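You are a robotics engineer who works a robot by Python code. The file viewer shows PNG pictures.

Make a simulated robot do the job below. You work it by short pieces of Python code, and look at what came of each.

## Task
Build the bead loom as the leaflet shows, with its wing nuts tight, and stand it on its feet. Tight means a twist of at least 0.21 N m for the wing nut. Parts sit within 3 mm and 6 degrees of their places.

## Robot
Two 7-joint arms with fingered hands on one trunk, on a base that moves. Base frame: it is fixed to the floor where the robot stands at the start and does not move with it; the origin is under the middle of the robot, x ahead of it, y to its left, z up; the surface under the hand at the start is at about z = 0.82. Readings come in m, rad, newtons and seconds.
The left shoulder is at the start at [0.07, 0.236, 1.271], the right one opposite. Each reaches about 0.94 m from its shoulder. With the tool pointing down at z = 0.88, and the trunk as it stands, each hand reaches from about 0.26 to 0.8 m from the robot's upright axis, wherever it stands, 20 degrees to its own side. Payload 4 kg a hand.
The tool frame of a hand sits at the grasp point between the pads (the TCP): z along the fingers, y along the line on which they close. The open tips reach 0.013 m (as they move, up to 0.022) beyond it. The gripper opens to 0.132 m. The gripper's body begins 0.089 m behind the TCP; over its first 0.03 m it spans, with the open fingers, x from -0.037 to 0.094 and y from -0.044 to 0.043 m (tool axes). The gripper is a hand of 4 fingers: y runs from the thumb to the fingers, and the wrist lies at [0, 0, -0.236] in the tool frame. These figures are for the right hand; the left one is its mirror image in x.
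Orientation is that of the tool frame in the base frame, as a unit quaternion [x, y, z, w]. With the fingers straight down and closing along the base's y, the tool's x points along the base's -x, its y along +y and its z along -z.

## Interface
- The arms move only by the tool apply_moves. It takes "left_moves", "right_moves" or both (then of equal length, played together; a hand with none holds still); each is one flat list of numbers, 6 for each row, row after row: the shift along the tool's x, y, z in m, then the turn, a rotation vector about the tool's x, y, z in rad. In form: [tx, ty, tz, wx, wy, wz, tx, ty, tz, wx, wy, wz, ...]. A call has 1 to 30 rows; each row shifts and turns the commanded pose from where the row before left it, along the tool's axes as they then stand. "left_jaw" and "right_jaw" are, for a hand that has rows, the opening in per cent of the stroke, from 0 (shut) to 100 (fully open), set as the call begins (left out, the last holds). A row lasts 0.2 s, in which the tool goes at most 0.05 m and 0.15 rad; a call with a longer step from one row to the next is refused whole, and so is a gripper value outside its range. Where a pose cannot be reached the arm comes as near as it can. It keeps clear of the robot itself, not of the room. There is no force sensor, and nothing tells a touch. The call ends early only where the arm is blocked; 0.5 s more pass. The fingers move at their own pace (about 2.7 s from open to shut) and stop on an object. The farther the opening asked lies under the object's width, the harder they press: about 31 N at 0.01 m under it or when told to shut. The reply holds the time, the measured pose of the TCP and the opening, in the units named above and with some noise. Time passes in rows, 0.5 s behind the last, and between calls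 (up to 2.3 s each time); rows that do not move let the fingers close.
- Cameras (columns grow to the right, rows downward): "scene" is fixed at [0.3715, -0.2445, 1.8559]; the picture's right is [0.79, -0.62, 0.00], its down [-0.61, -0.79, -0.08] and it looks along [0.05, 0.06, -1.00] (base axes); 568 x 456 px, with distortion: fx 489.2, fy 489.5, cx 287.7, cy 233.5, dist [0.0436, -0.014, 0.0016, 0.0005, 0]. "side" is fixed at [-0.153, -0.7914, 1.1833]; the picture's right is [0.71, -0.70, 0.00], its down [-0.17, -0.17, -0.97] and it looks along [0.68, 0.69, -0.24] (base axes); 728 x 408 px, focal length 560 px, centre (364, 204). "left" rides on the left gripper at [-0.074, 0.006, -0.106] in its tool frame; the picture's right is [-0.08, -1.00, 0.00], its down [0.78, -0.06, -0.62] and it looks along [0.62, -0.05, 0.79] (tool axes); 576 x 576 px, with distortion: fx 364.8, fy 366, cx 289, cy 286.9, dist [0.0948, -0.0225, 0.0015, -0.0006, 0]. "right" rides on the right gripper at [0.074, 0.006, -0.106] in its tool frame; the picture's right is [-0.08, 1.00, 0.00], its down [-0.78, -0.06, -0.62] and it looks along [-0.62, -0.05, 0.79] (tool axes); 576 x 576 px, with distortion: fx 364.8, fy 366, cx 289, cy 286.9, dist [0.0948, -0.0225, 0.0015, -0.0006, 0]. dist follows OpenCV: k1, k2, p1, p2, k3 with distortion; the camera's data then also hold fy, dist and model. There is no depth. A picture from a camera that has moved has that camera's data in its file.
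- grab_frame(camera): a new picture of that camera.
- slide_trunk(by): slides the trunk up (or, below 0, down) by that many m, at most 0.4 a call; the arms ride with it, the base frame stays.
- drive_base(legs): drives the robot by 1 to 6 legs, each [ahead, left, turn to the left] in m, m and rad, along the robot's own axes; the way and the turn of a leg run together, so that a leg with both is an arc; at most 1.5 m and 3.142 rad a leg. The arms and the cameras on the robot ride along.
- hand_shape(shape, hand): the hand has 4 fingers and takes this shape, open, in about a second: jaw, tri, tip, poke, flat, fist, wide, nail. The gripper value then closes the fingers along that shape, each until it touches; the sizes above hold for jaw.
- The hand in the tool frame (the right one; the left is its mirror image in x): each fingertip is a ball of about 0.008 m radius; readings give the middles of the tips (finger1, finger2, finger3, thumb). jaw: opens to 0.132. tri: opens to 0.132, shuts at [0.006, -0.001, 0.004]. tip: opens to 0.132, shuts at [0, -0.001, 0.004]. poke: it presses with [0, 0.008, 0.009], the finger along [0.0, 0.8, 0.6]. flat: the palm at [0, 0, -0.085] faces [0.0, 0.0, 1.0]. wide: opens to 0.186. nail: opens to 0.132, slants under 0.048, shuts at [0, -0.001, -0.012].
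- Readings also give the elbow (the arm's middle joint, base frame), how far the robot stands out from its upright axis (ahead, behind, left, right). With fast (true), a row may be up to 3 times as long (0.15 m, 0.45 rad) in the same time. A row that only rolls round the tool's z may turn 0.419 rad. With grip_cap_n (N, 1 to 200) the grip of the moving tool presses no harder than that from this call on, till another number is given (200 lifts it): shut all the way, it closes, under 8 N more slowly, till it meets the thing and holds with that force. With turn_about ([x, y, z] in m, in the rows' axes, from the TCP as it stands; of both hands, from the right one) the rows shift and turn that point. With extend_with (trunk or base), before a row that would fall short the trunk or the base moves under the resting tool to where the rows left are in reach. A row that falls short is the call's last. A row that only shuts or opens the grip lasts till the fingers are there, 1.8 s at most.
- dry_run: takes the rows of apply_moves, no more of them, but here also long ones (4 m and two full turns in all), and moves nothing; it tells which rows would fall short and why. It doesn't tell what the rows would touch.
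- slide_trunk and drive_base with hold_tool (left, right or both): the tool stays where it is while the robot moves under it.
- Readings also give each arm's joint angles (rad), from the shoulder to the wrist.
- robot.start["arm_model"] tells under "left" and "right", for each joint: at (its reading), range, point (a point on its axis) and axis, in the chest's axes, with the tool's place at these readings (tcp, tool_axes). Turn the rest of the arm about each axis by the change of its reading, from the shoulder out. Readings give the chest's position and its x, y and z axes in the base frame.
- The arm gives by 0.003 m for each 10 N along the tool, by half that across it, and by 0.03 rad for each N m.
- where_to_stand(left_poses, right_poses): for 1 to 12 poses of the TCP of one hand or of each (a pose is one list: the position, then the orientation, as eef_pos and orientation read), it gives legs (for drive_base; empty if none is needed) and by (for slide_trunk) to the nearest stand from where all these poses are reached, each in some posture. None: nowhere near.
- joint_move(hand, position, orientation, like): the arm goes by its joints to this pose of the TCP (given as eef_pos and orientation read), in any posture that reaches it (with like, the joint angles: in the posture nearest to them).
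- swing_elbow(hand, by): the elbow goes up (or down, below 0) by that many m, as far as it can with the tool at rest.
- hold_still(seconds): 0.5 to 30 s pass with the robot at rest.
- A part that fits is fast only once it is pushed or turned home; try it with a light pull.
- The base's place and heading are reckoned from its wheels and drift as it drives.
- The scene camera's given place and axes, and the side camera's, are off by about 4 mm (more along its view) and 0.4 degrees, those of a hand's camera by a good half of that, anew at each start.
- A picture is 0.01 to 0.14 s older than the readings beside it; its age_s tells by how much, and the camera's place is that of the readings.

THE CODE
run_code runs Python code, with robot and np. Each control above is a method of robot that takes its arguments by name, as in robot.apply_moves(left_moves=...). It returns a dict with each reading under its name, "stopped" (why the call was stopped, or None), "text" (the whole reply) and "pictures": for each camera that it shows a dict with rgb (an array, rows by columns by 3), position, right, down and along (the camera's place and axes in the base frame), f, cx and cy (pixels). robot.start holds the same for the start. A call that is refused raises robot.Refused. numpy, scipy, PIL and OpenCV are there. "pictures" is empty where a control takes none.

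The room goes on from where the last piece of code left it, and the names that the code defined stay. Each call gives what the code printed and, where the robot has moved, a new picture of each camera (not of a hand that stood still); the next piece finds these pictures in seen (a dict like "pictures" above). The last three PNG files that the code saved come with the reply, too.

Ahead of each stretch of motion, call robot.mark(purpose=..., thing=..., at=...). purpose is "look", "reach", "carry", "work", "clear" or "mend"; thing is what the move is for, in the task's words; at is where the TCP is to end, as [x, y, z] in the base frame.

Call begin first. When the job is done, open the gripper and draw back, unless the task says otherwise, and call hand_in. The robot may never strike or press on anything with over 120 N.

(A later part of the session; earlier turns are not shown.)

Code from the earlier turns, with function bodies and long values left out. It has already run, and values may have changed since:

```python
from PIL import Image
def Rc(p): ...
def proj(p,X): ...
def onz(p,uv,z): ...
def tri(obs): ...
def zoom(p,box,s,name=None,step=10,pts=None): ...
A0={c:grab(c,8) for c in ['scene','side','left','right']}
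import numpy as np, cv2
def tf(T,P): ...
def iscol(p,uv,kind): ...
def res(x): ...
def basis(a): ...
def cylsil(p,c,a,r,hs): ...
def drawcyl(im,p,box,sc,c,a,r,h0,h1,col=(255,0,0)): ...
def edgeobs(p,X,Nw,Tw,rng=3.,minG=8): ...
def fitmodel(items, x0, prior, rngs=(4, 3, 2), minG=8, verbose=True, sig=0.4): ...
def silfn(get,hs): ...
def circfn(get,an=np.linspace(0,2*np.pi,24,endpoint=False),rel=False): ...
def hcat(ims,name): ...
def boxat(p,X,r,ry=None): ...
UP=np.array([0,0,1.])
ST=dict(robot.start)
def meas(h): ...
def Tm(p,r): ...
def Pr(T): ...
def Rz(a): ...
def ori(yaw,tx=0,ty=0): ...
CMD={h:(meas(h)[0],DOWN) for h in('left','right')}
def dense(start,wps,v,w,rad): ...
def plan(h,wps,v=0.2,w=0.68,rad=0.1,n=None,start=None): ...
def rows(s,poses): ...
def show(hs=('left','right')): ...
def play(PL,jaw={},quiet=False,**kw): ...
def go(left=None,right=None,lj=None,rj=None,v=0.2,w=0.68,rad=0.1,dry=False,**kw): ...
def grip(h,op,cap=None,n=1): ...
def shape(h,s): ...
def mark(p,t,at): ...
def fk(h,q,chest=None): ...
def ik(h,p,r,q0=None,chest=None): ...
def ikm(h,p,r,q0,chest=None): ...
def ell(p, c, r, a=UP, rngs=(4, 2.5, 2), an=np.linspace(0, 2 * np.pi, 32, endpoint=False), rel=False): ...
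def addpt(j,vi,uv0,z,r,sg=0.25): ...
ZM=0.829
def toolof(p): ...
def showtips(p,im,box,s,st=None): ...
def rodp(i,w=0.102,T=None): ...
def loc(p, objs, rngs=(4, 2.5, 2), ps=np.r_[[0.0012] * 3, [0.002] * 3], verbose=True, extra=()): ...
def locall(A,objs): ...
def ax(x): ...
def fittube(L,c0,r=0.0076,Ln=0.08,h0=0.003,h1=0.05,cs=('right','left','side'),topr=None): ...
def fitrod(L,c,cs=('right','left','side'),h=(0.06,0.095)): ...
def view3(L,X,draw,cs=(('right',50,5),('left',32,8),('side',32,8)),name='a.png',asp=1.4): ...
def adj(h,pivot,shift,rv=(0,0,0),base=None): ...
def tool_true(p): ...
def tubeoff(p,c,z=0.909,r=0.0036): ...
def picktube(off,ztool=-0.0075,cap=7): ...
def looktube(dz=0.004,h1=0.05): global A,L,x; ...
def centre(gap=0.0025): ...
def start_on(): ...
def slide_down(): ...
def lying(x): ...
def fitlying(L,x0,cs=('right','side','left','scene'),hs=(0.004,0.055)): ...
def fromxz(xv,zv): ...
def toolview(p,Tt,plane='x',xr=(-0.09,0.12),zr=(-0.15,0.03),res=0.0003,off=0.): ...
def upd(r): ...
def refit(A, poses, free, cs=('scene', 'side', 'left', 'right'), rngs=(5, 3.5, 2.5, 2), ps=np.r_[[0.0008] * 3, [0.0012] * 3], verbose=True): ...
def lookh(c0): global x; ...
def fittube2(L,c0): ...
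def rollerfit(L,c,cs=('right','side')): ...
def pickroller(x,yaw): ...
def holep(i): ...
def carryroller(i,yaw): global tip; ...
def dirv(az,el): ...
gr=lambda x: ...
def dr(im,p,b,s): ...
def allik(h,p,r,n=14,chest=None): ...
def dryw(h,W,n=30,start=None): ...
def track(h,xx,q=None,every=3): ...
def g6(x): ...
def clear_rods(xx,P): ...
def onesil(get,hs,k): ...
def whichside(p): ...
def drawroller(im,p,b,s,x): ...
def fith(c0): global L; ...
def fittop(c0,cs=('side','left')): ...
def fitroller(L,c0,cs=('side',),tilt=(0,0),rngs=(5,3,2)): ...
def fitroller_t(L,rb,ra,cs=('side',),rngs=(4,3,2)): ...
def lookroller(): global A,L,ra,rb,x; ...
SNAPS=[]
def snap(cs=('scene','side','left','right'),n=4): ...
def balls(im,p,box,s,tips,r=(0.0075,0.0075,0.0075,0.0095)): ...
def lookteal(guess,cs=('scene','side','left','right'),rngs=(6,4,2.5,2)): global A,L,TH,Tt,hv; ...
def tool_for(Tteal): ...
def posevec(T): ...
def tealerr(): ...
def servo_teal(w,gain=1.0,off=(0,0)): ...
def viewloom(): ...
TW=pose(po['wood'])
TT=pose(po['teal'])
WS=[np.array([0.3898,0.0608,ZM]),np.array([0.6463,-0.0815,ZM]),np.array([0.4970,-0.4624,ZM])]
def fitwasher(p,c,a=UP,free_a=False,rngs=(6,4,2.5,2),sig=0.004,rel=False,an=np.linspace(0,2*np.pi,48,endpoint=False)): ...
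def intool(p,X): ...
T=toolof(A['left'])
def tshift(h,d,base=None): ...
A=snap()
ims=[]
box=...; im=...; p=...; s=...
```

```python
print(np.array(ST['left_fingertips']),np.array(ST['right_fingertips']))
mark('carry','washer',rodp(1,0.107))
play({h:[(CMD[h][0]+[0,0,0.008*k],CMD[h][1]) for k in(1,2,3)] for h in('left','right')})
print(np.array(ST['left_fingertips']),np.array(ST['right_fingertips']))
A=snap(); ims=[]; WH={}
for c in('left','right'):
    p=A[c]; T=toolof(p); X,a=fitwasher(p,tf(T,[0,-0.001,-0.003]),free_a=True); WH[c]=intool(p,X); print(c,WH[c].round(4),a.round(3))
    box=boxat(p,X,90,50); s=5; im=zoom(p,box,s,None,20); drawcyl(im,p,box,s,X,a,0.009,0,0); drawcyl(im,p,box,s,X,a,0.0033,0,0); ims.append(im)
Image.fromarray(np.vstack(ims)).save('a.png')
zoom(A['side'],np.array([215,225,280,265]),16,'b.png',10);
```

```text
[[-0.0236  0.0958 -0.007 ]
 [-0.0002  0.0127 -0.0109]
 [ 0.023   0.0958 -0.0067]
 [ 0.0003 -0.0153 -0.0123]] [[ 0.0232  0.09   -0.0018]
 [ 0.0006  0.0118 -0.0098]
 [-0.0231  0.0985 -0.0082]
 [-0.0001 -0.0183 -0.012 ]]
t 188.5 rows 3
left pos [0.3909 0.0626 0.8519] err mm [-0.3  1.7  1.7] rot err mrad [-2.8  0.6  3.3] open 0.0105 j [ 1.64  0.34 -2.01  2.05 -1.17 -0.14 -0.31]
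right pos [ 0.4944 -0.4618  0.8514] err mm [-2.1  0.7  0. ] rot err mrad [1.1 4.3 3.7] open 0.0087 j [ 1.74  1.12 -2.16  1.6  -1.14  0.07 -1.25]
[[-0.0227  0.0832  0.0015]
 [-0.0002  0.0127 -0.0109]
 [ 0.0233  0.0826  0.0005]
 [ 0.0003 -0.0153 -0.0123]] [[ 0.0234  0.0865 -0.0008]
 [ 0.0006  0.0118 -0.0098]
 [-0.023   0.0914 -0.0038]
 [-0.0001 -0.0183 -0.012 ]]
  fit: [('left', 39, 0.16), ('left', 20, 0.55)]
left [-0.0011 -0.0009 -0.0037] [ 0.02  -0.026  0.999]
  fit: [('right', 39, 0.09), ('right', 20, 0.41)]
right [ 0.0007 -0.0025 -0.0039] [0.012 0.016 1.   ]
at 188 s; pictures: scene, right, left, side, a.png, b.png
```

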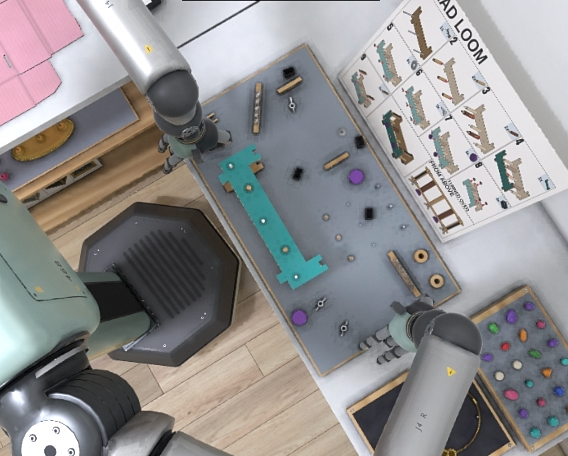

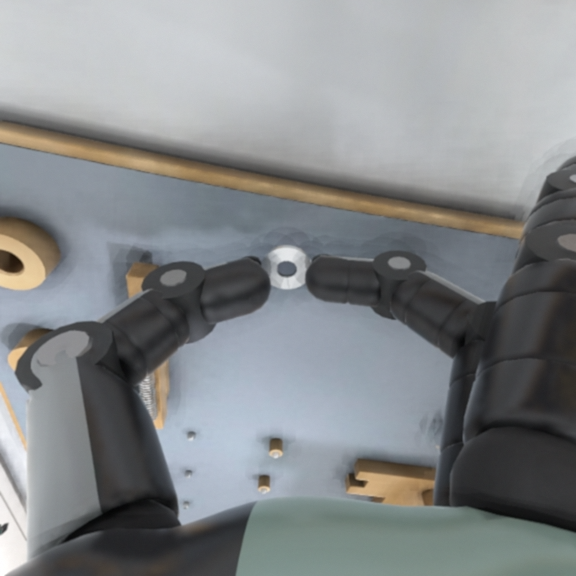

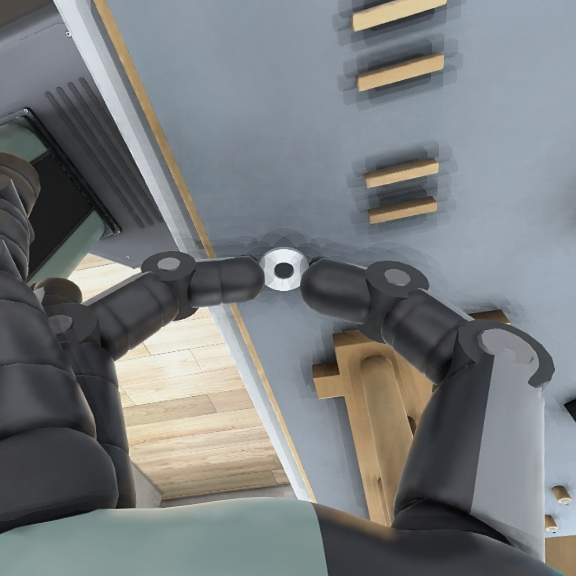

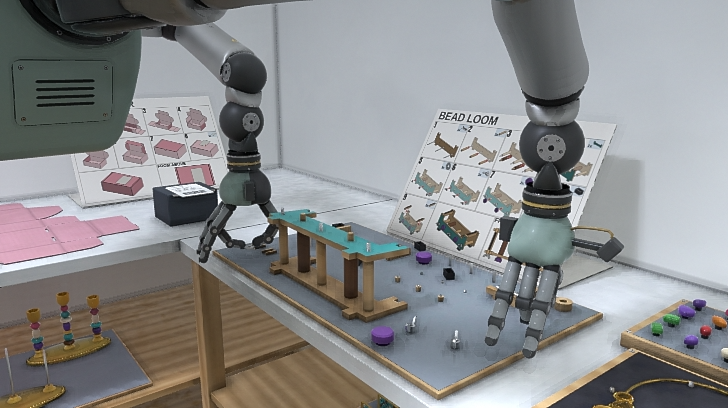

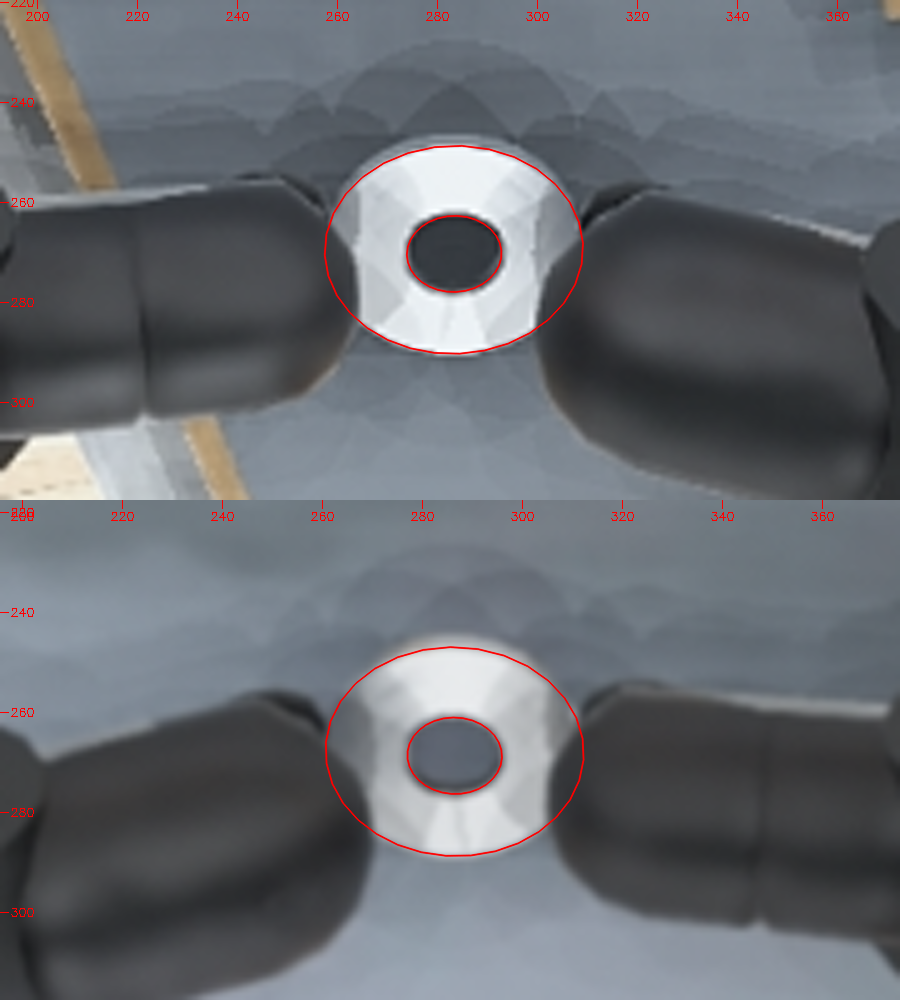

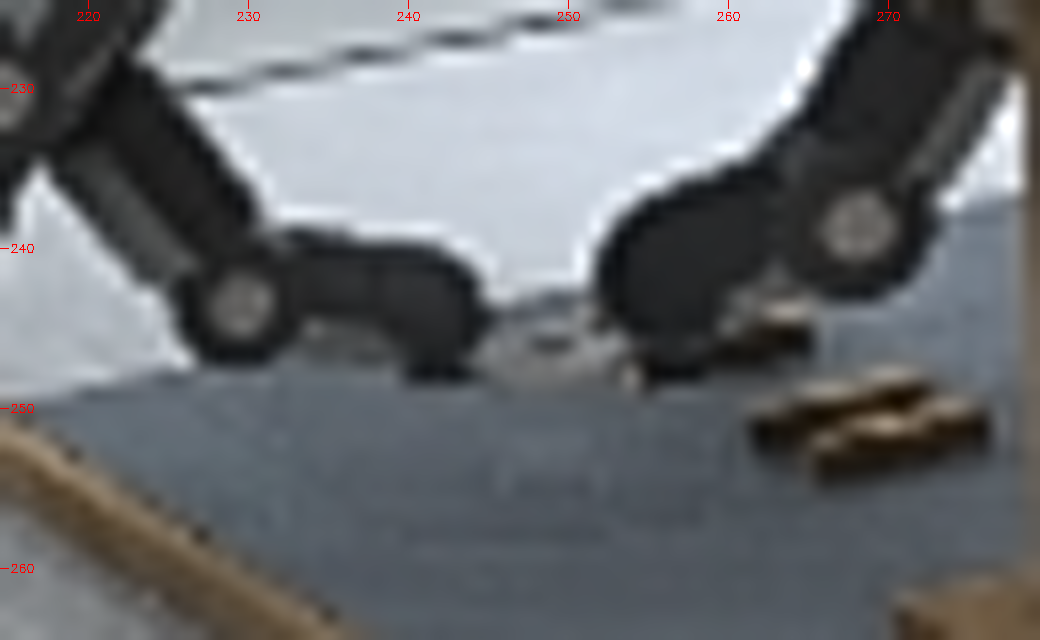

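```python
def tool_at(X,q,inT): return (np.array(X)-q.apply(inT),q)
qL=ori(1.2); qR=ori(1.55)
tl=tool_at(rodp(-1,0.1025)+[0.001,-0.0015,0.0056],qL,WH['left']); tr=tool_at(rodp(1,0.1025)+[0.001,-0.001,0.0056],qR,WH['right'])
print(tl[0],tr[0])
pl=CMD['left'][0]; pr_=CMD['right'][0]
WL=[(np.r_[pl[0]+0.003,pl[1],0.935],None),(np.r_[pl[0]+0.008,pl[1]-0.02,0.962],qL),(np.r_[tl[0][:2]+[0,0.008],0.962],qL),(tl[0],qL,0.04)]
WR=[(pr_+[-0.01,0.01,0.04],None),(np.r_[0.42,-0.345,0.962],qR),(np.r_[tr[0][:2]+[0.004,-0.008],0.962],qR),(tr[0],qR,0.04)]
nl=len(plan('left',WL,v=0.1,rad=0.16)); nr=len(plan('right',WR,v=0.1,rad=0.16)); print(nl,nr)
PL={'left':plan('left',WL,v=0.1,rad=0.16,n=nr),'right':plan('right',WR,v=0.1,rad=0.16)}
print(np.array([np.r_[a[0],b[0]] for a,b in zip(PL['left'],PL['right'])]).round(3))
mark('carry','washer',tr[0])
play(PL)
A=snap(); L=locall(A,[(TW,False),(TT,True)]); ims=[]
for c,i in(('left',-1),('right',1)):
    p=L[c]; T=tool_true(p); X,a=fitwasher(p,tf(T,WH[c]),free_a=True); print(c,X.round(4),a.round(3),'rod',rodp(i,0.1025).round(4),'d',((X-rodp(i,0.1025))*1000).round(1))
    box=boxat(p,X,70,45); s=5; im=zoom(p,box,s,None,20); drawcyl(im,p,box,s,X,a,0.009,0,0); drawcyl(im,p,box,s,rodp(i,0),UP,0.003,0.09,0.1025,(0,255,0)); ims.append(im)
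Image.fromarray(np.vstack(ims)).save('a.png')
hcat([zoom(A['side'],boxat(A['side'],rodp(i,0.105),20,18),15,None,10) for i in(-1,1)],'b.png')
```

```text
[ 0.4101 -0.0219  0.9427] [ 0.3777 -0.262   0.9424]
14 19
[[ 0.391  0.061  0.854  0.495 -0.461  0.857]
 [ 0.392  0.061  0.862  0.492 -0.458  0.87 ]
 [ 0.392  0.061  0.874  0.487 -0.451  0.885]
 [ 0.392  0.061  0.887  0.479 -0.441  0.898]
 [ 0.393  0.061  0.901  0.471 -0.427  0.908]
 [ 0.394  0.06   0.915  0.462 -0.413  0.918]
 [ 0.394  0.059  0.928  0.453 -0.399  0.927]
 [ 0.396  0.054  0.941  0.444 -0.384  0.936]
 [ 0.398  0.047  0.951  0.436 -0.37   0.945]
 [ 0.4    0.037  0.957  0.427 -0.356  0.954]
 [ 0.402  0.026  0.961  0.418 -0.341  0.96 ]
 [ 0.405  0.013  0.962  0.41  -0.325  0.962]
 [ 0.407  0.     0.961  0.401 -0.308  0.962]
 [ 0.409 -0.009  0.959  0.393 -0.291  0.962]
 [ 0.41  -0.015  0.956  0.385 -0.277  0.96 ]
 [ 0.41  -0.018  0.951  0.381 -0.269  0.956]
 [ 0.41  -0.02   0.947  0.379 -0.265  0.95 ]
 [ 0.41  -0.021  0.944  0.378 -0.263  0.945]
 [ 0.41  -0.022  0.943  0.378 -0.262  0.942]]
t 192.7 rows 19
left pos [ 0.4083 -0.0205  0.9423] err mm [-1.8  1.4 -0.4] rot err mrad [ 2.8 -0.5  1. ] open 0.0105 j [ 1.82  0.12 -1.89  1.94 -1.22  0.13 -0.14]
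right pos [ 0.3763 -0.2617  0.9427] err mm [-1.4  0.3  0.3] rot err mrad [5.7 2.8 1. ] open 0.0087 j [ 1.97  0.99 -2.12  2.36 -1.27  0.01 -0.24]
 loc left 208 med 0.14 [ 0.4  0.2 -1.   0.1 -1.3 -0.1]
 loc right 196 med 0.13 [-1.3 -1.6 -0.3  1.1  0.8  0.9]
  fit: [('left', 38, 0.2), ('left', 20, 0.46)]
left [ 0.4098 -0.0205  0.9483] [ 0.011 -0.042  0.999] rod [ 0.4103 -0.0197  0.9408] d [-0.5 -0.8  7.5]
  fit: [('right', 39, 0.16), ('right', 20, 0.23)]
right [ 0.38   -0.2646  0.9489] [0.037 0.022 0.999] rod [ 0.3792 -0.2617  0.9407] d [ 0.8 -2.9  8.2]
at 193 s; pictures: scene, right, left, side, a.png, b.png
```

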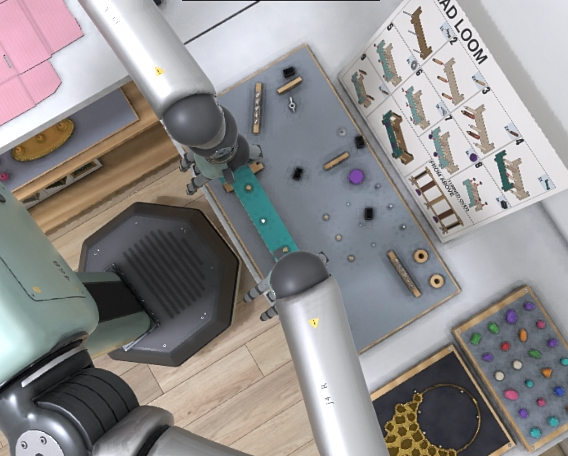

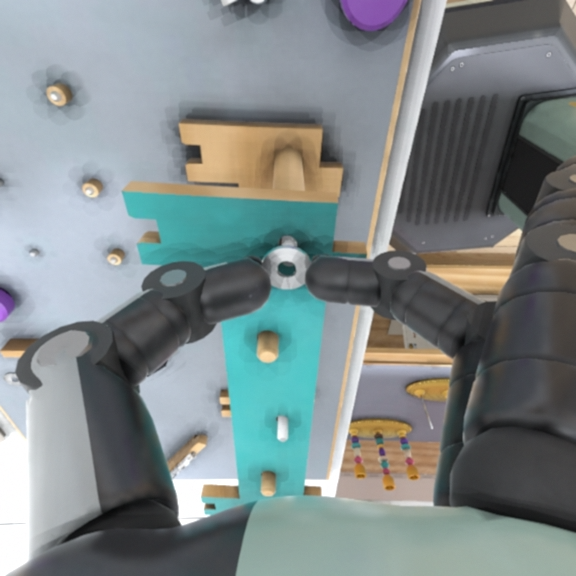

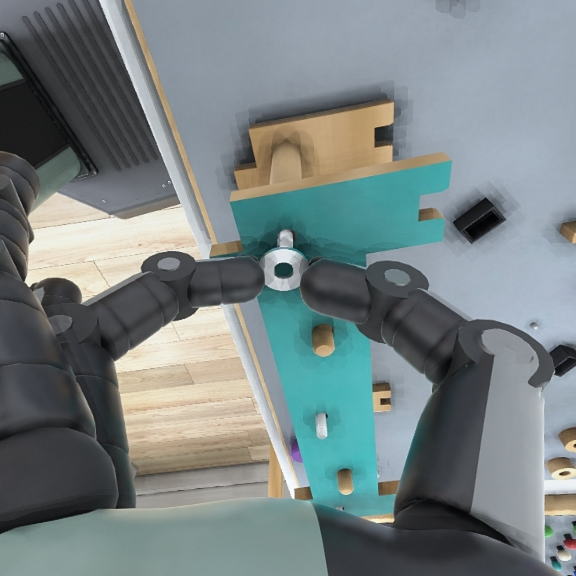

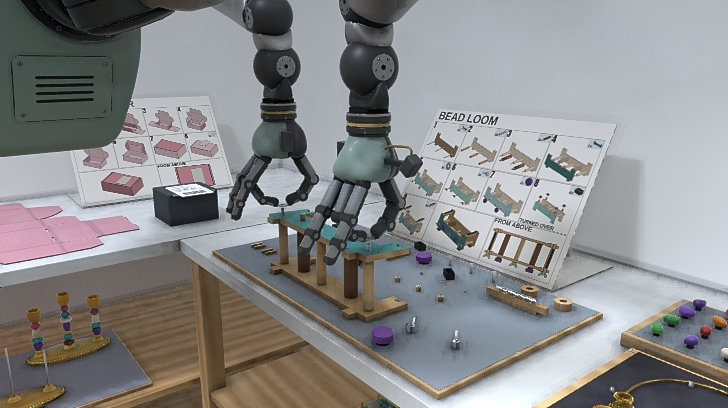

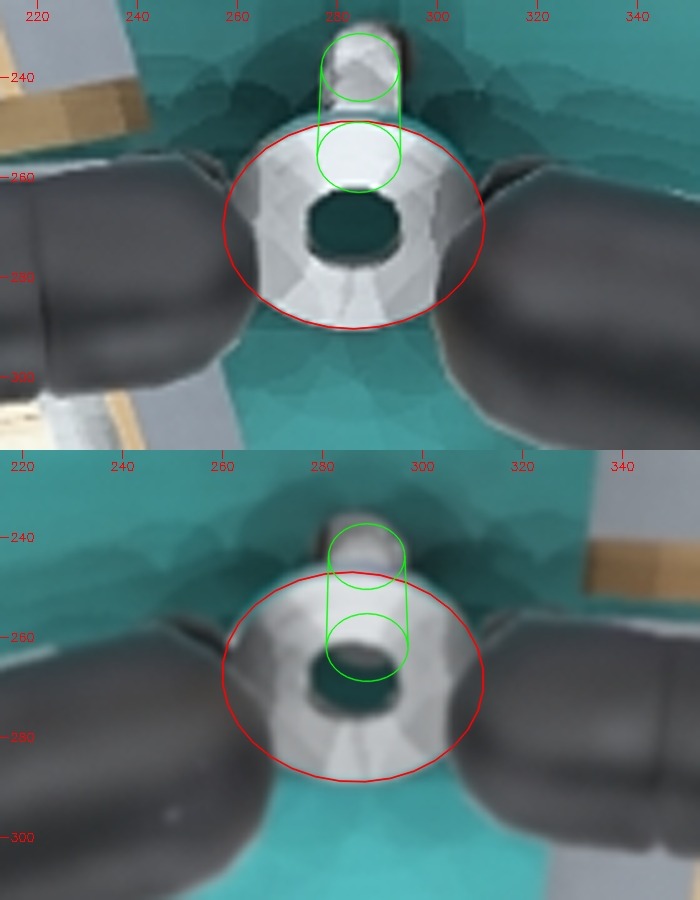

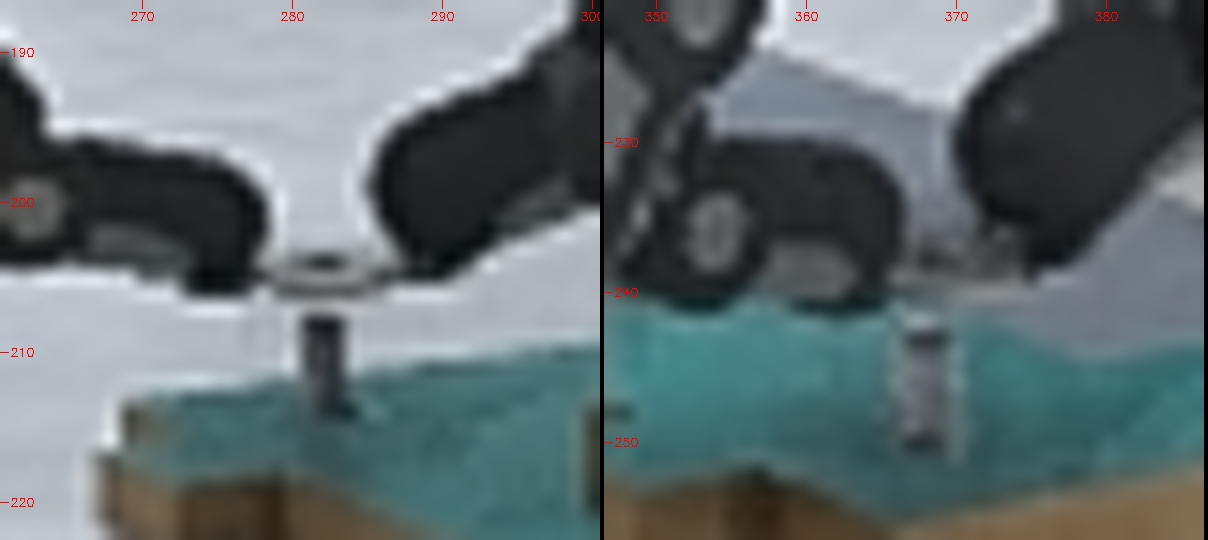

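```python
def wsh(h,d): return (CMD[h][0]+np.array(d)*0.001,CMD[h][1])
go(left=[wsh('left',[0.5,0.6,-4.2])],right=[wsh('right',[-0.7,2.5,-4.8])],v=0.03,rad=0.05)
def lookwash(pairs):
    global A,L
    A=snap(); L=locall(A,[(TW,False),(TT,True)]); ims=[]
    for c,i in pairs:
        p=L[c]; T=tool_true(p); X,a=fitwasher(p,tf(T,WH[c]),free_a=True); print(c,X.round(4),a.round(3),'inT',tf(np.linalg.inv(T),X).round(4),'d',((X-rodp(i,0.1025))*1000).round(1))
        box=boxat(p,X,50,36); s=7; im=zoom(p,box,s,None,20); im2=im.copy(); drawcyl(im,p,box,s,X,a,0.009,0,0); drawcyl(im,p,box,s,rodp(i,0),UP,0.003,0.0892,0.1025,(0,255,0)); ims.append(np.hstack([im,im2]))
    Image.fromarray(np.vstack(ims)).save('a.png')
    hcat([zoom(A['side'],boxat(A['side'],rodp(i,0.105),20,18),15,None,10) for c,i in pairs],'b.png')
lookwash([('left',-1),('right',1)])
```

```text
t 193.3 rows 2
left pos [ 0.4085 -0.0205  0.9392] err mm [-2.1  0.8  0.7] rot err mrad [1.7 1.1 1. ] open 0.0105 j [ 1.82  0.12 -1.9   1.93 -1.21  0.12 -0.15]
right pos [ 0.3769 -0.2583  0.9391] err mm [-0.1  1.2  1.5] rot err mrad [4.3 4.2 1. ] open 0.0087 j [ 1.96  0.98 -2.12  2.35 -1.26 -0.   -0.24]
 loc left 193 med 0.12 [ 0.4 -0.2 -0.6  0.3 -2.4 -0.1]
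 loc right 184 med 0.13 [-1.1 -1.7 -1.7 -0.2 -0.1  0.6]
  fit: [('left', 38, 0.16), ('left', 20, 0.55)]
left [ 0.4098 -0.0198  0.9434] [ 0.013 -0.036  0.999] inT [-0.0016 -0.0008 -0.0045] d [-0.5 -0.1  2.6]
  fit: [('right', 39, 0.15), ('right', 20, 0.84)]
right [ 0.3796 -0.2606  0.9423] [0.017 0.014 1.   ] inT [ 0.0006 -0.0025 -0.0033] d [0.3 1.1 1.6]
at 193 s; pictures: scene, right, left, side, a.png, b.png
```

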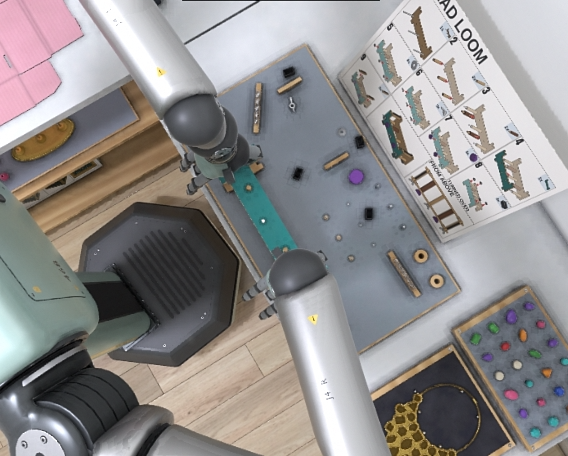

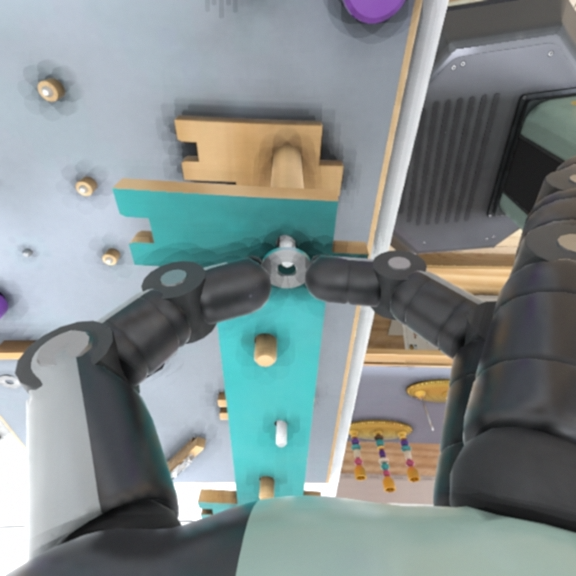

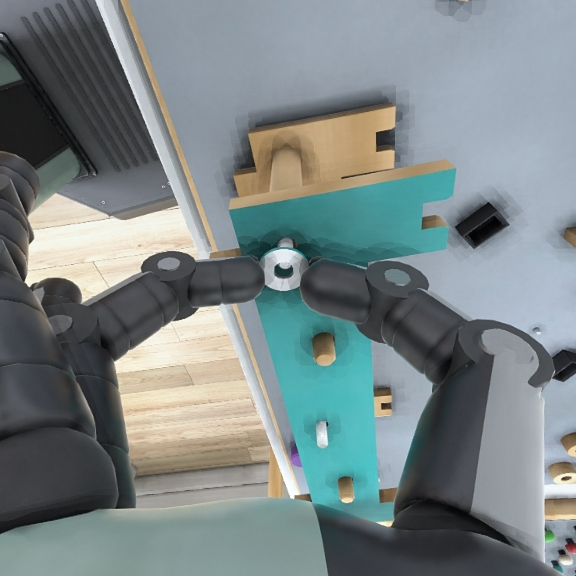

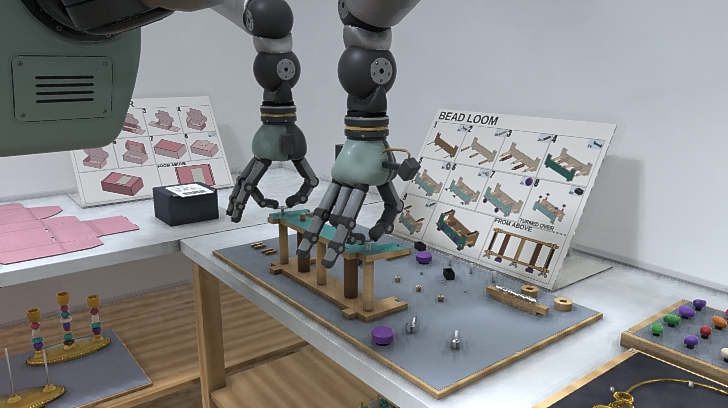

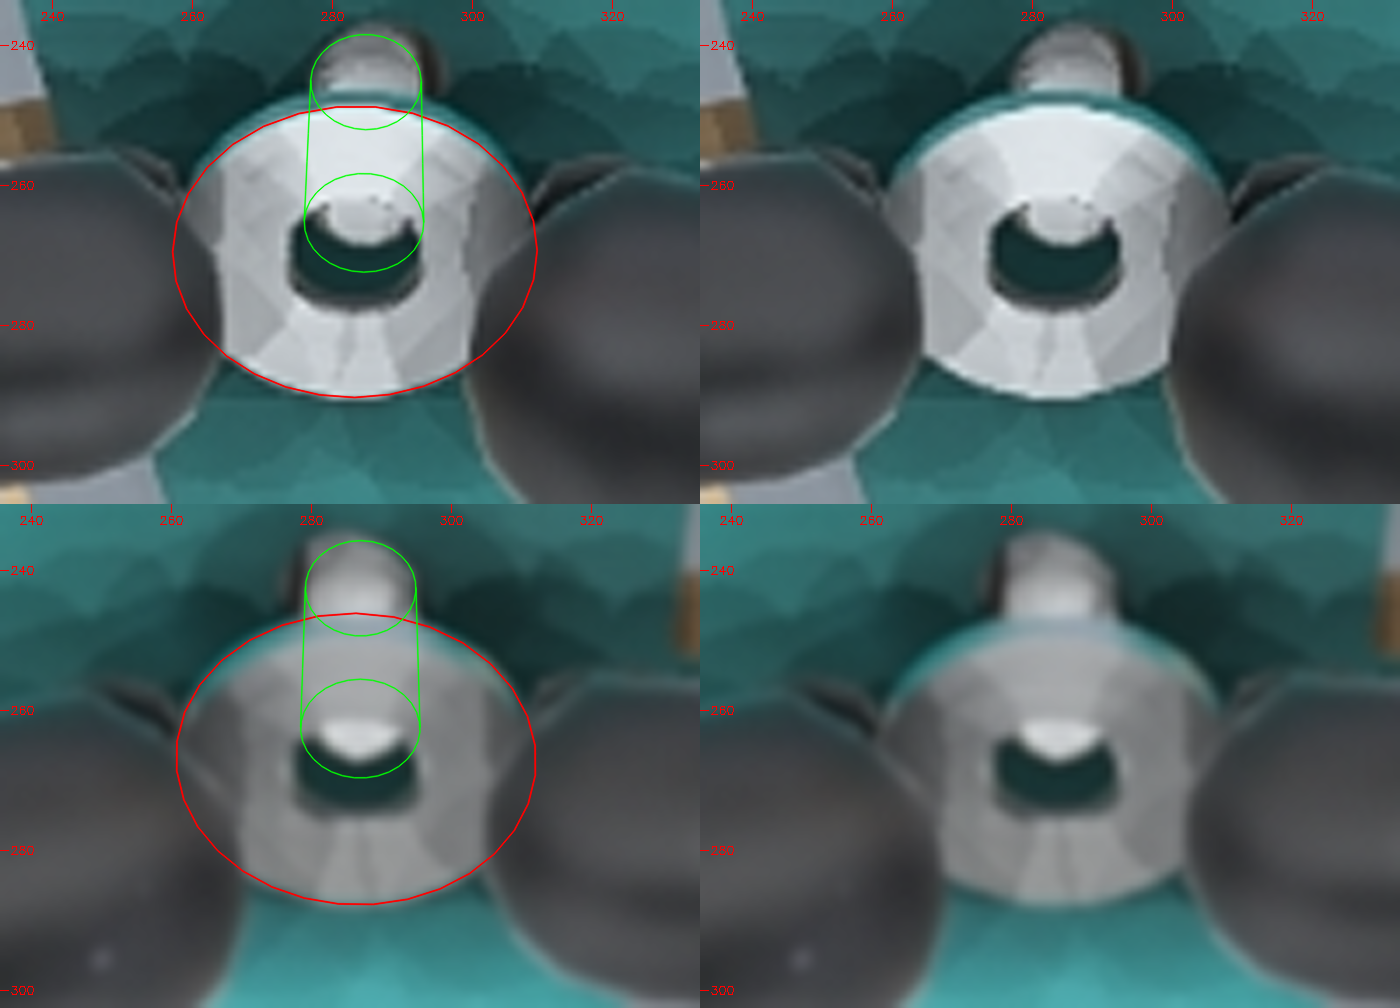

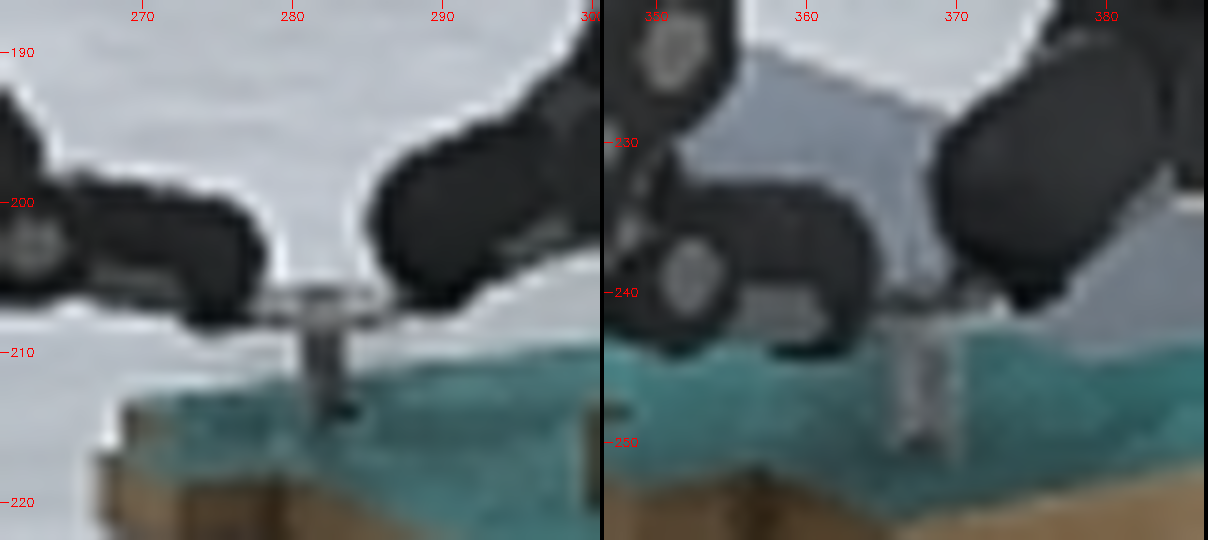

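```python
mark('carry','washer',CMD['right'][0]-[0,0,0.011])
go(left=[wsh('left',[0.6,0,-1]),wsh('left',[0.6,0,-11.5])],right=[wsh('right',[-0.3,-0.9,-1]),wsh('right',[-0.3,-0.9,-11])],v=0.015,rad=0.05)
lookwash([('left',-1),('right',1)])
```

```text
t 194.8 rows 5
left pos [ 0.4088 -0.0194  0.9269] err mm [-2.4  1.9 -0.1] rot err mrad [1.7 1.1 1. ] open 0.0101 j [ 1.79  0.12 -1.91  1.92 -1.2   0.1  -0.16]
right pos [ 0.3759 -0.2587  0.9278] err mm [-0.8  1.7  1.2] rot err mrad [5.7 2.8 1. ] open 0.0073 j [ 1.93  0.98 -2.13  2.34 -1.24 -0.04 -0.25]
 loc left 180 med 0.18 [ 0.8 -0.6 -1.9 -2.6 -3.1  2. ]
 loc right 165 med 0.16 [-1.6 -1.7 -0.7 -2.   0.3  2.9]
  fit: [('left', 42, 0.29), ('left', 19, 1.51)]
left [ 0.4096 -0.0222  0.9267] [ 0.003 -0.076  0.997] inT [ 0.0016 -0.0012  0.0011] d [ -0.7  -2.5 -14.1]
  fit: [('right', 40, 0.54), ('right', 19, 1.23)]
right [ 0.3794 -0.2584  0.9245] [ 0.116 -0.089  0.989] inT [-0.0012 -0.003   0.0028] d [  0.2   3.3 -16.3]
at 195 s; pictures: scene, right, left, side, a.png, b.png
```

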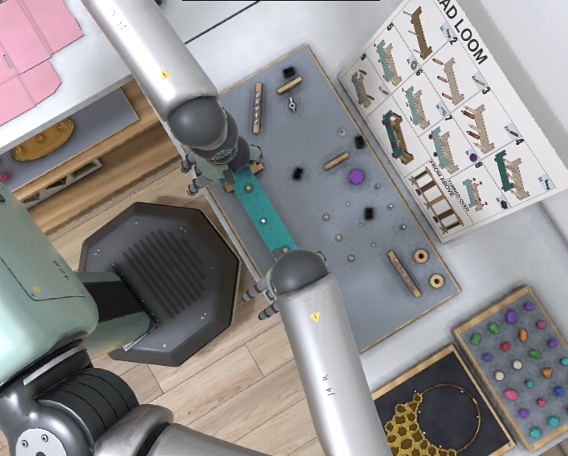

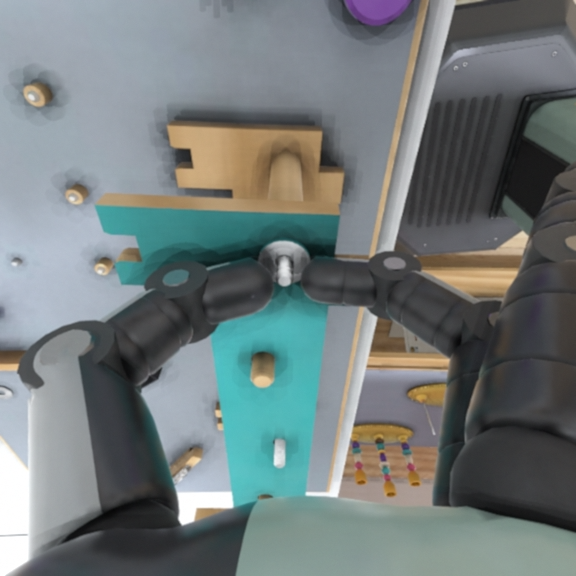

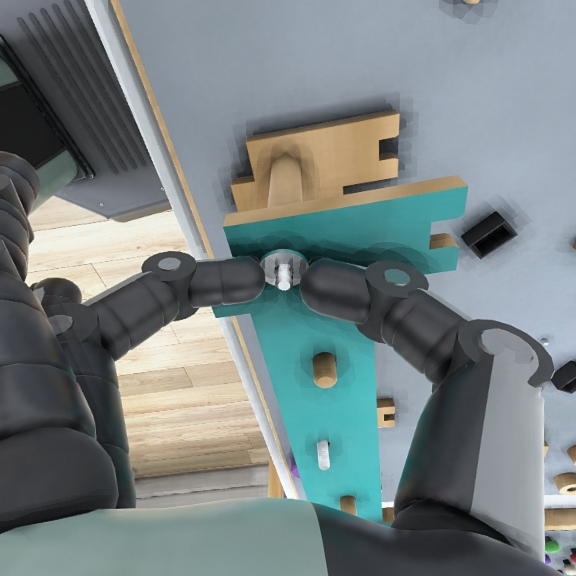

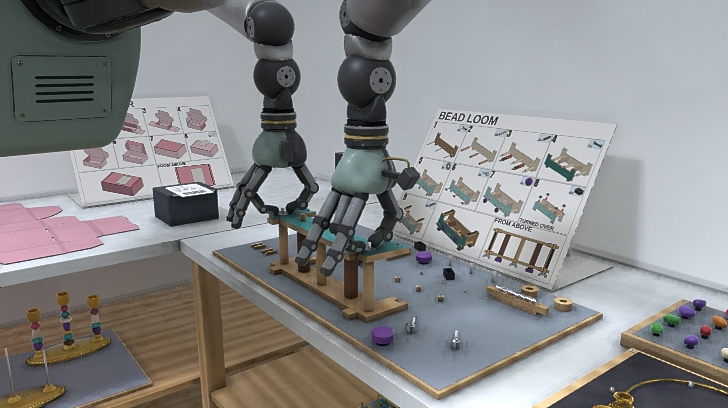

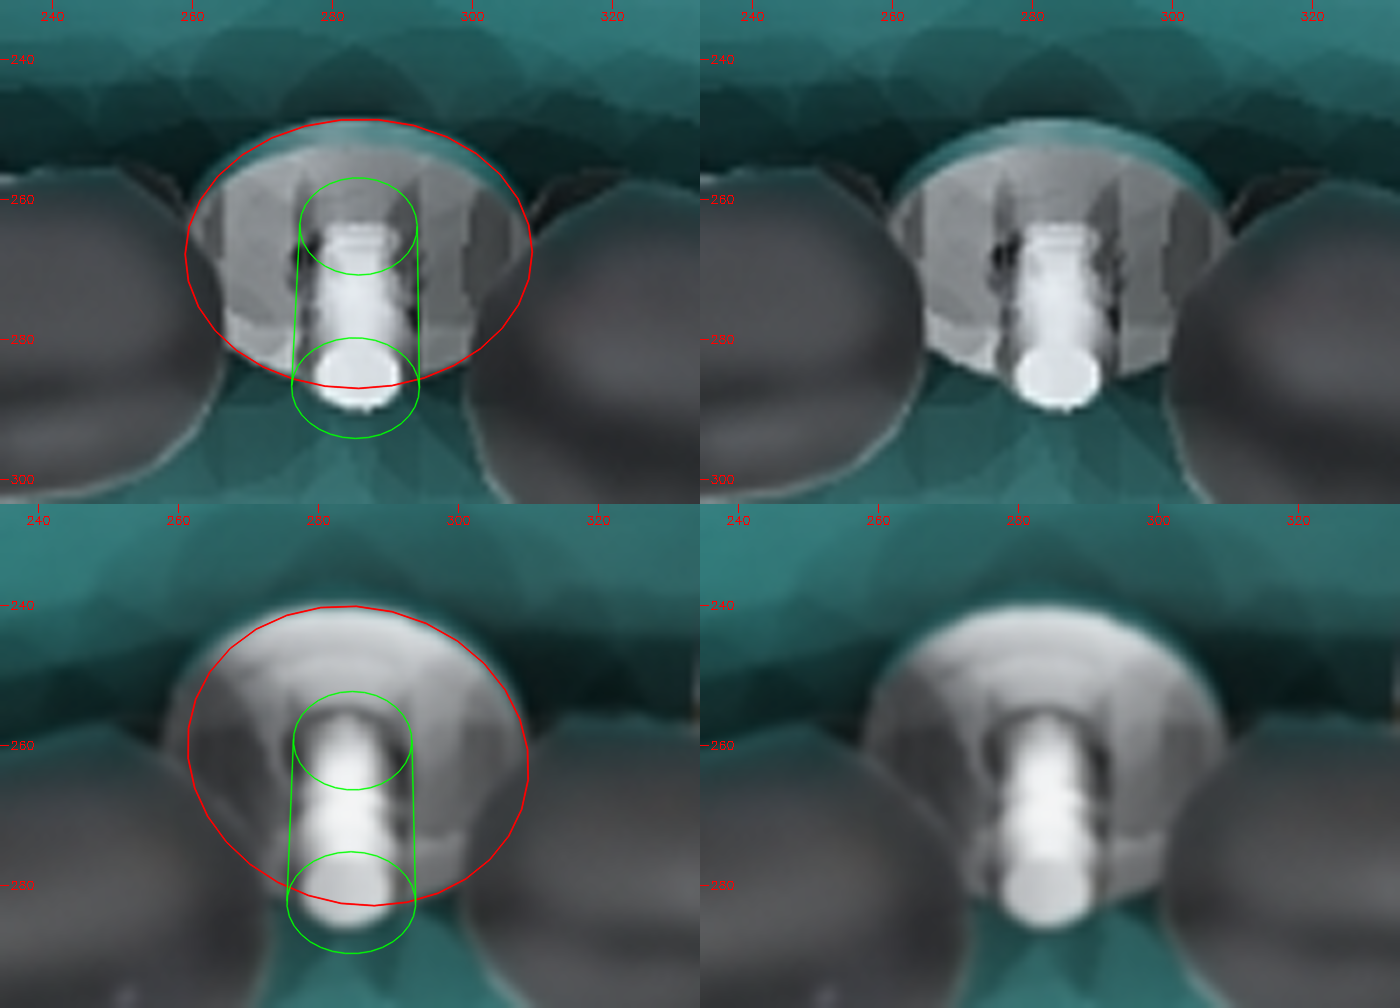

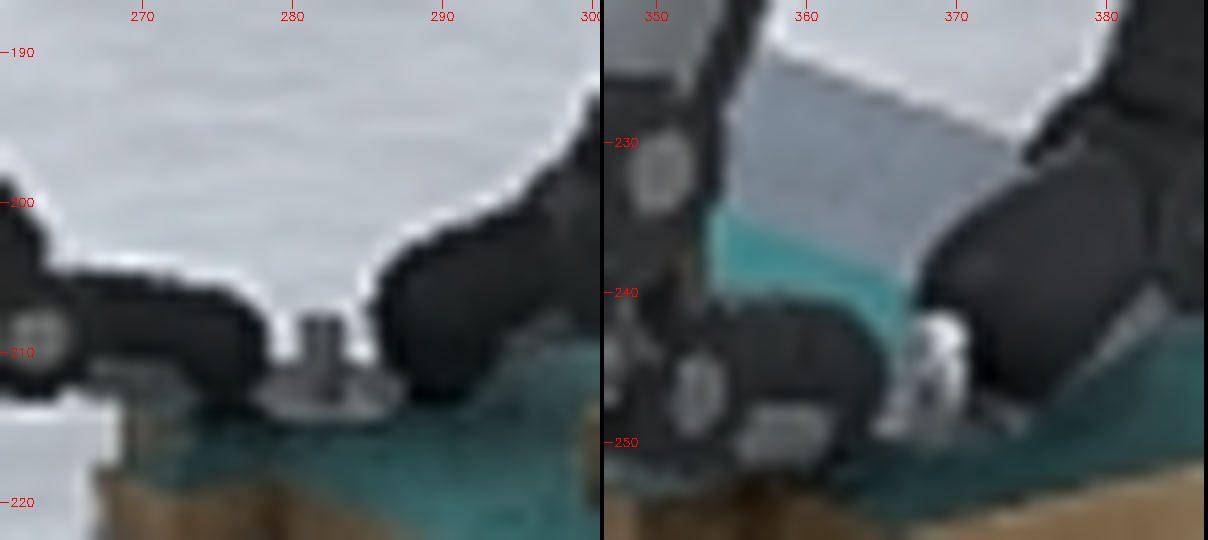

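```python
print([(round(s[0],1),list(s[1])) for s in SNAPS[-12:]])
S0=[s for s in SNAPS if abs(s[0]-177)<0.6][-1][1]
ims=[zoom(S0['left'],np.array([455,92,520,162]),10,None,10)]
for k in ('left','right'):
    p=A0[k] if k in A0 else None
hcat(ims+[zoom(S0['side'],np.array([440,322,472,356]),20,None,10)],'a.png')
# pictures in which a nut was near a hand camera
N0=[np.array([0.595,0.027,ZM]),np.array([0.384,-0.339,ZM]),np.array([0.389,-0.408,ZM])]
cand=[]
for t,Ps,_ in SNAPS:
    for c in('left','right'):
        if c in Ps:
            for j,X in enumerate(N0):
                p=Ps[c]; d=X-p['position']; 
                if d@p['along']>0.05:
                    uv=proj(p,X)
                    if 20<uv[0]<556 and 20<uv[1]<480: cand.append((round(np.linalg.norm(d),3),round(t,1),c,j,uv.round(),p))
cand.sort(key=lambda z:z[0]); print([z[:5] for z in cand[:14]])
hcat([zoom(A['side'],np.array([375,95,635,300]),3,None,20),zoom(A['scene'],np.array([330,0,568,260]),2.5,None,20)],'b.png')
```

```text
[(173.2, ['scene', 'side', 'left', 'right']), (174.3, ['scene', 'side', 'left', 'right']), (176.9, ['scene', 'side', 'left', 'right']), (176.9, ['scene', 'side', 'left', 'right']), (176.9, ['scene', 'side', 'left', 'right']), (183.9, ['scene', 'side', 'left', 'right']), (184.8, ['scene', 'side', 'left', 'right']), (187.4, ['scene', 'side', 'left', 'right']), (188.5, ['scene', 'side', 'left', 'right']), (192.7, ['scene', 'side', 'left', 'right']), (193.3, ['scene', 'side', 'left', 'right']), (194.8, ['scene', 'side', 'left', 'right'])]
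[(np.float64(0.201), 187.4, 'right', 2, array([520., 378.])), (np.float64(0.203), 184.8, 'right', 2, array([521., 371.])), (np.float64(0.214), 188.5, 'right', 2, array([496., 337.])), (np.float64(0.215), 183.9, 'right', 2, array([501., 337.])), (np.float64(0.249), 158.9, 'right', 1, array([ 97., 380.])), (np.float64(0.252), 157.1, 'right', 1, array([109., 368.])), (np.float64(0.253), 160.2, 'right', 1, array([111., 362.])), (np.float64(0.253), 187.4, 'right', 1, array([473., 457.])), (np.float64(0.255), 184.8, 'right', 1, array([476., 451.])), (np.float64(0.264), 183.9, 'right', 1, array([462., 417.])), (np.float64(0.264), 188.5, 'right', 1, array([457., 417.])), (np.float64(0.279), 157.1, 'left', 0, array([474., 117.])), (np.float64(0.279), 160.2, 'left', 0, array([474., 117.])), (np.float64(0.279), 162.4, 'left', 0, array([474., 117.]))]
at 195 s; pictures: a.png, b.png
```

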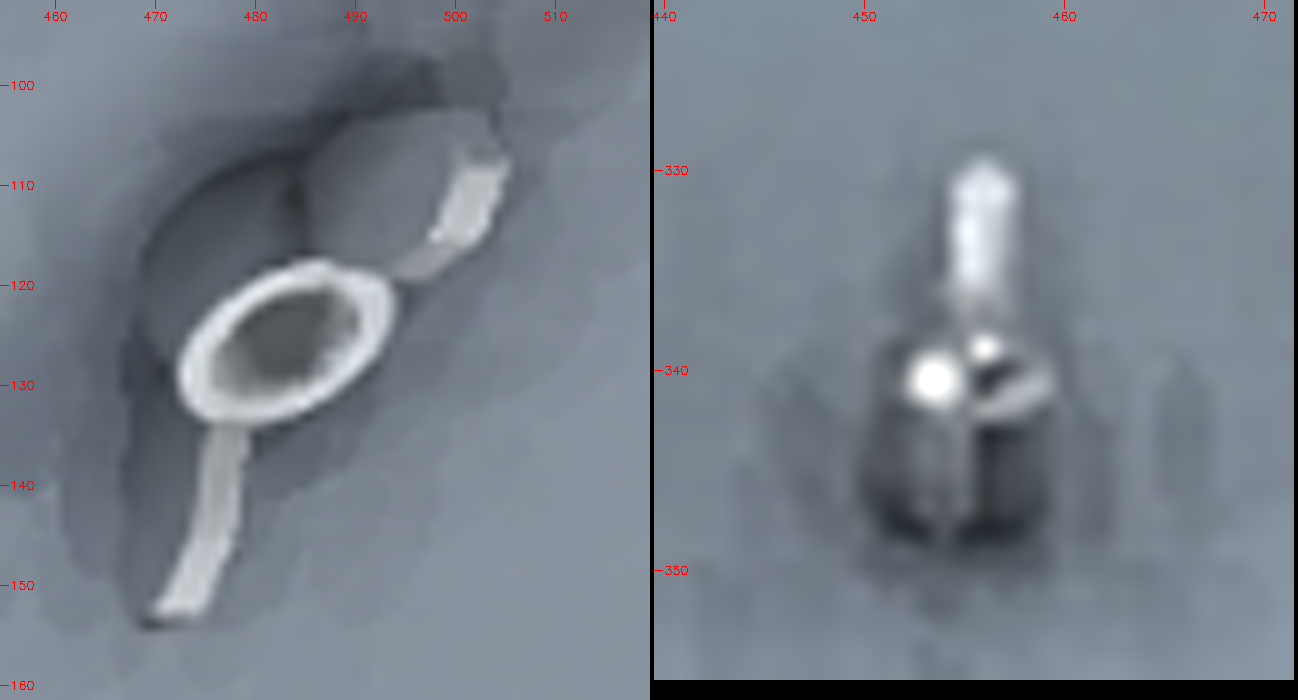

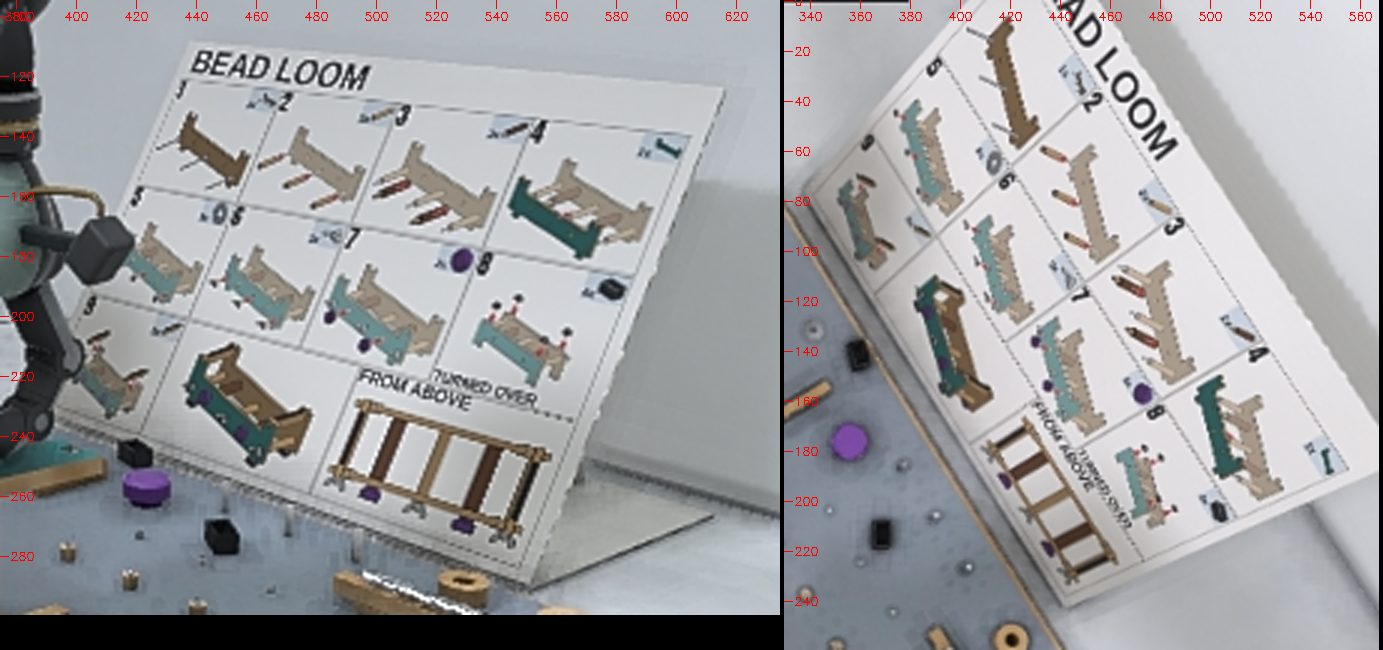

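```python
pts=[]
for us,uc in [((551.5,288.5),(442.5,241.5)),((528,181),(473,157)),((578,191),(503.5,204)),((616,124),(568,187))]:
    X,e=tri([(A['side'],np.array(us,float)),(A['scene'],np.array(uc,float))]); pts.append(X); print(X.round(4),e)
X,e=tri([(S0['side'],np.array([386.5,233])),(A['scene'],np.array([338,80.]))]); print(X,e); pts.append(X)
P_=np.array(pts)[[0,1,2,4]]; co=np.linalg.lstsq(np.c_[np.ones(4),P_[:,1],P_[:,2]-0.83],P_[:,0],rcond=None)[0]; print('leaflet x = ',co); LEAF=co
NUT=dict(h=0.010,r0=0.0065,r1=0.0055,t=0.0013,prof=np.array([[0.0062,0.001],[0.012,0.004],[0.0158,0.009],[0.0162,0.013],[0.0145,0.016],[0.011,0.0162],[0.008,0.0135],[0.0055,0.010]]))
def drawnut(im,p,box,s,c,yaw,a=UP,col=(255,0,0)):
    a=np.array(a,float); d=np.array([np.cos(yaw),np.sin(yaw),0]); d-=a*(d@a); d/=np.linalg.norm(d); n=np.cross(a,d)
    drawcyl(im,p,box,s,c,a,NUT['r0'],0,0,col); drawcyl(im,p,box,s,c,a,NUT['r1'],NUT['h'],NUT['h'],col)
    for sg in(1,-1):
        for t in(1,-1):
            X=c+sg*np.outer(NUT['prof'][:,0],d)+np.outer(NUT['prof'][:,1],a)+t*NUT['t']*n
            q=((proj(p,X)-box[:2]+0.5)*s-0.5); cv2.polylines(im,[np.round(q*16).astype(np.int32)],False,col,1,cv2.LINE_AA,4)
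    return im
pl_=loc(S0['left'],[(TW,False),(TT,True)])
uv,r_=ell(pl_,onz(pl_,np.array([483,125.5]),ZM+0.009),0.0055,rngs=(2,1.5)); print(uv,r_)
uc,rc_=ell(S0['scene'],onz(pl_,uv,ZM+0.009),0.003,rngs=(1.5,1)); print(uc,rc_)
print(tri([(pl_,uv),(S0['scene'],uc)]))
hcat([zoom(S0['scene'],boxat(S0['scene'],N0[0],14,14),24,None,10),zoom(SNAPS[-7][1]['scene'],boxat(S0['scene'],(N0[1]+N0[2])/2,28,28),12,None,10)],'a.png')
```

```text
[ 0.6689 -0.3959  0.8248] [array([-0.5,  0.1]), array([0.4, 0.1])]
[ 0.7657 -0.2879  0.9741] [array([ 0.2, -0. ]), array([-0.2, -0. ])]
[ 0.7541 -0.3876  0.9735] [array([ 0.2, -0. ]), array([-0.2, -0.1])]
[ 0.8051 -0.4142  1.0826] [array([-2.4,  0.8]), array([2.6, 0.9])]
[0.7131 0.0135 0.8204] [array([ 0.1, -0. ]), array([-0.1, -0. ])]
leaflet x =  [0.7169 0.114  0.5665]
 loc left 213 med 0.10 [-1.3  0.2  0.6 -1.1 -1.9  0.9]
[482.9096 125.9784] 0.0055759991173973756
[291.6257 105.337 ] 0.0025533946208693673
(array([0.5963, 0.0264, 0.8377]), [array([-0.4,  0.1]), array([ 0.1, -0.1])])
at 195 s; pictures: a.png
```

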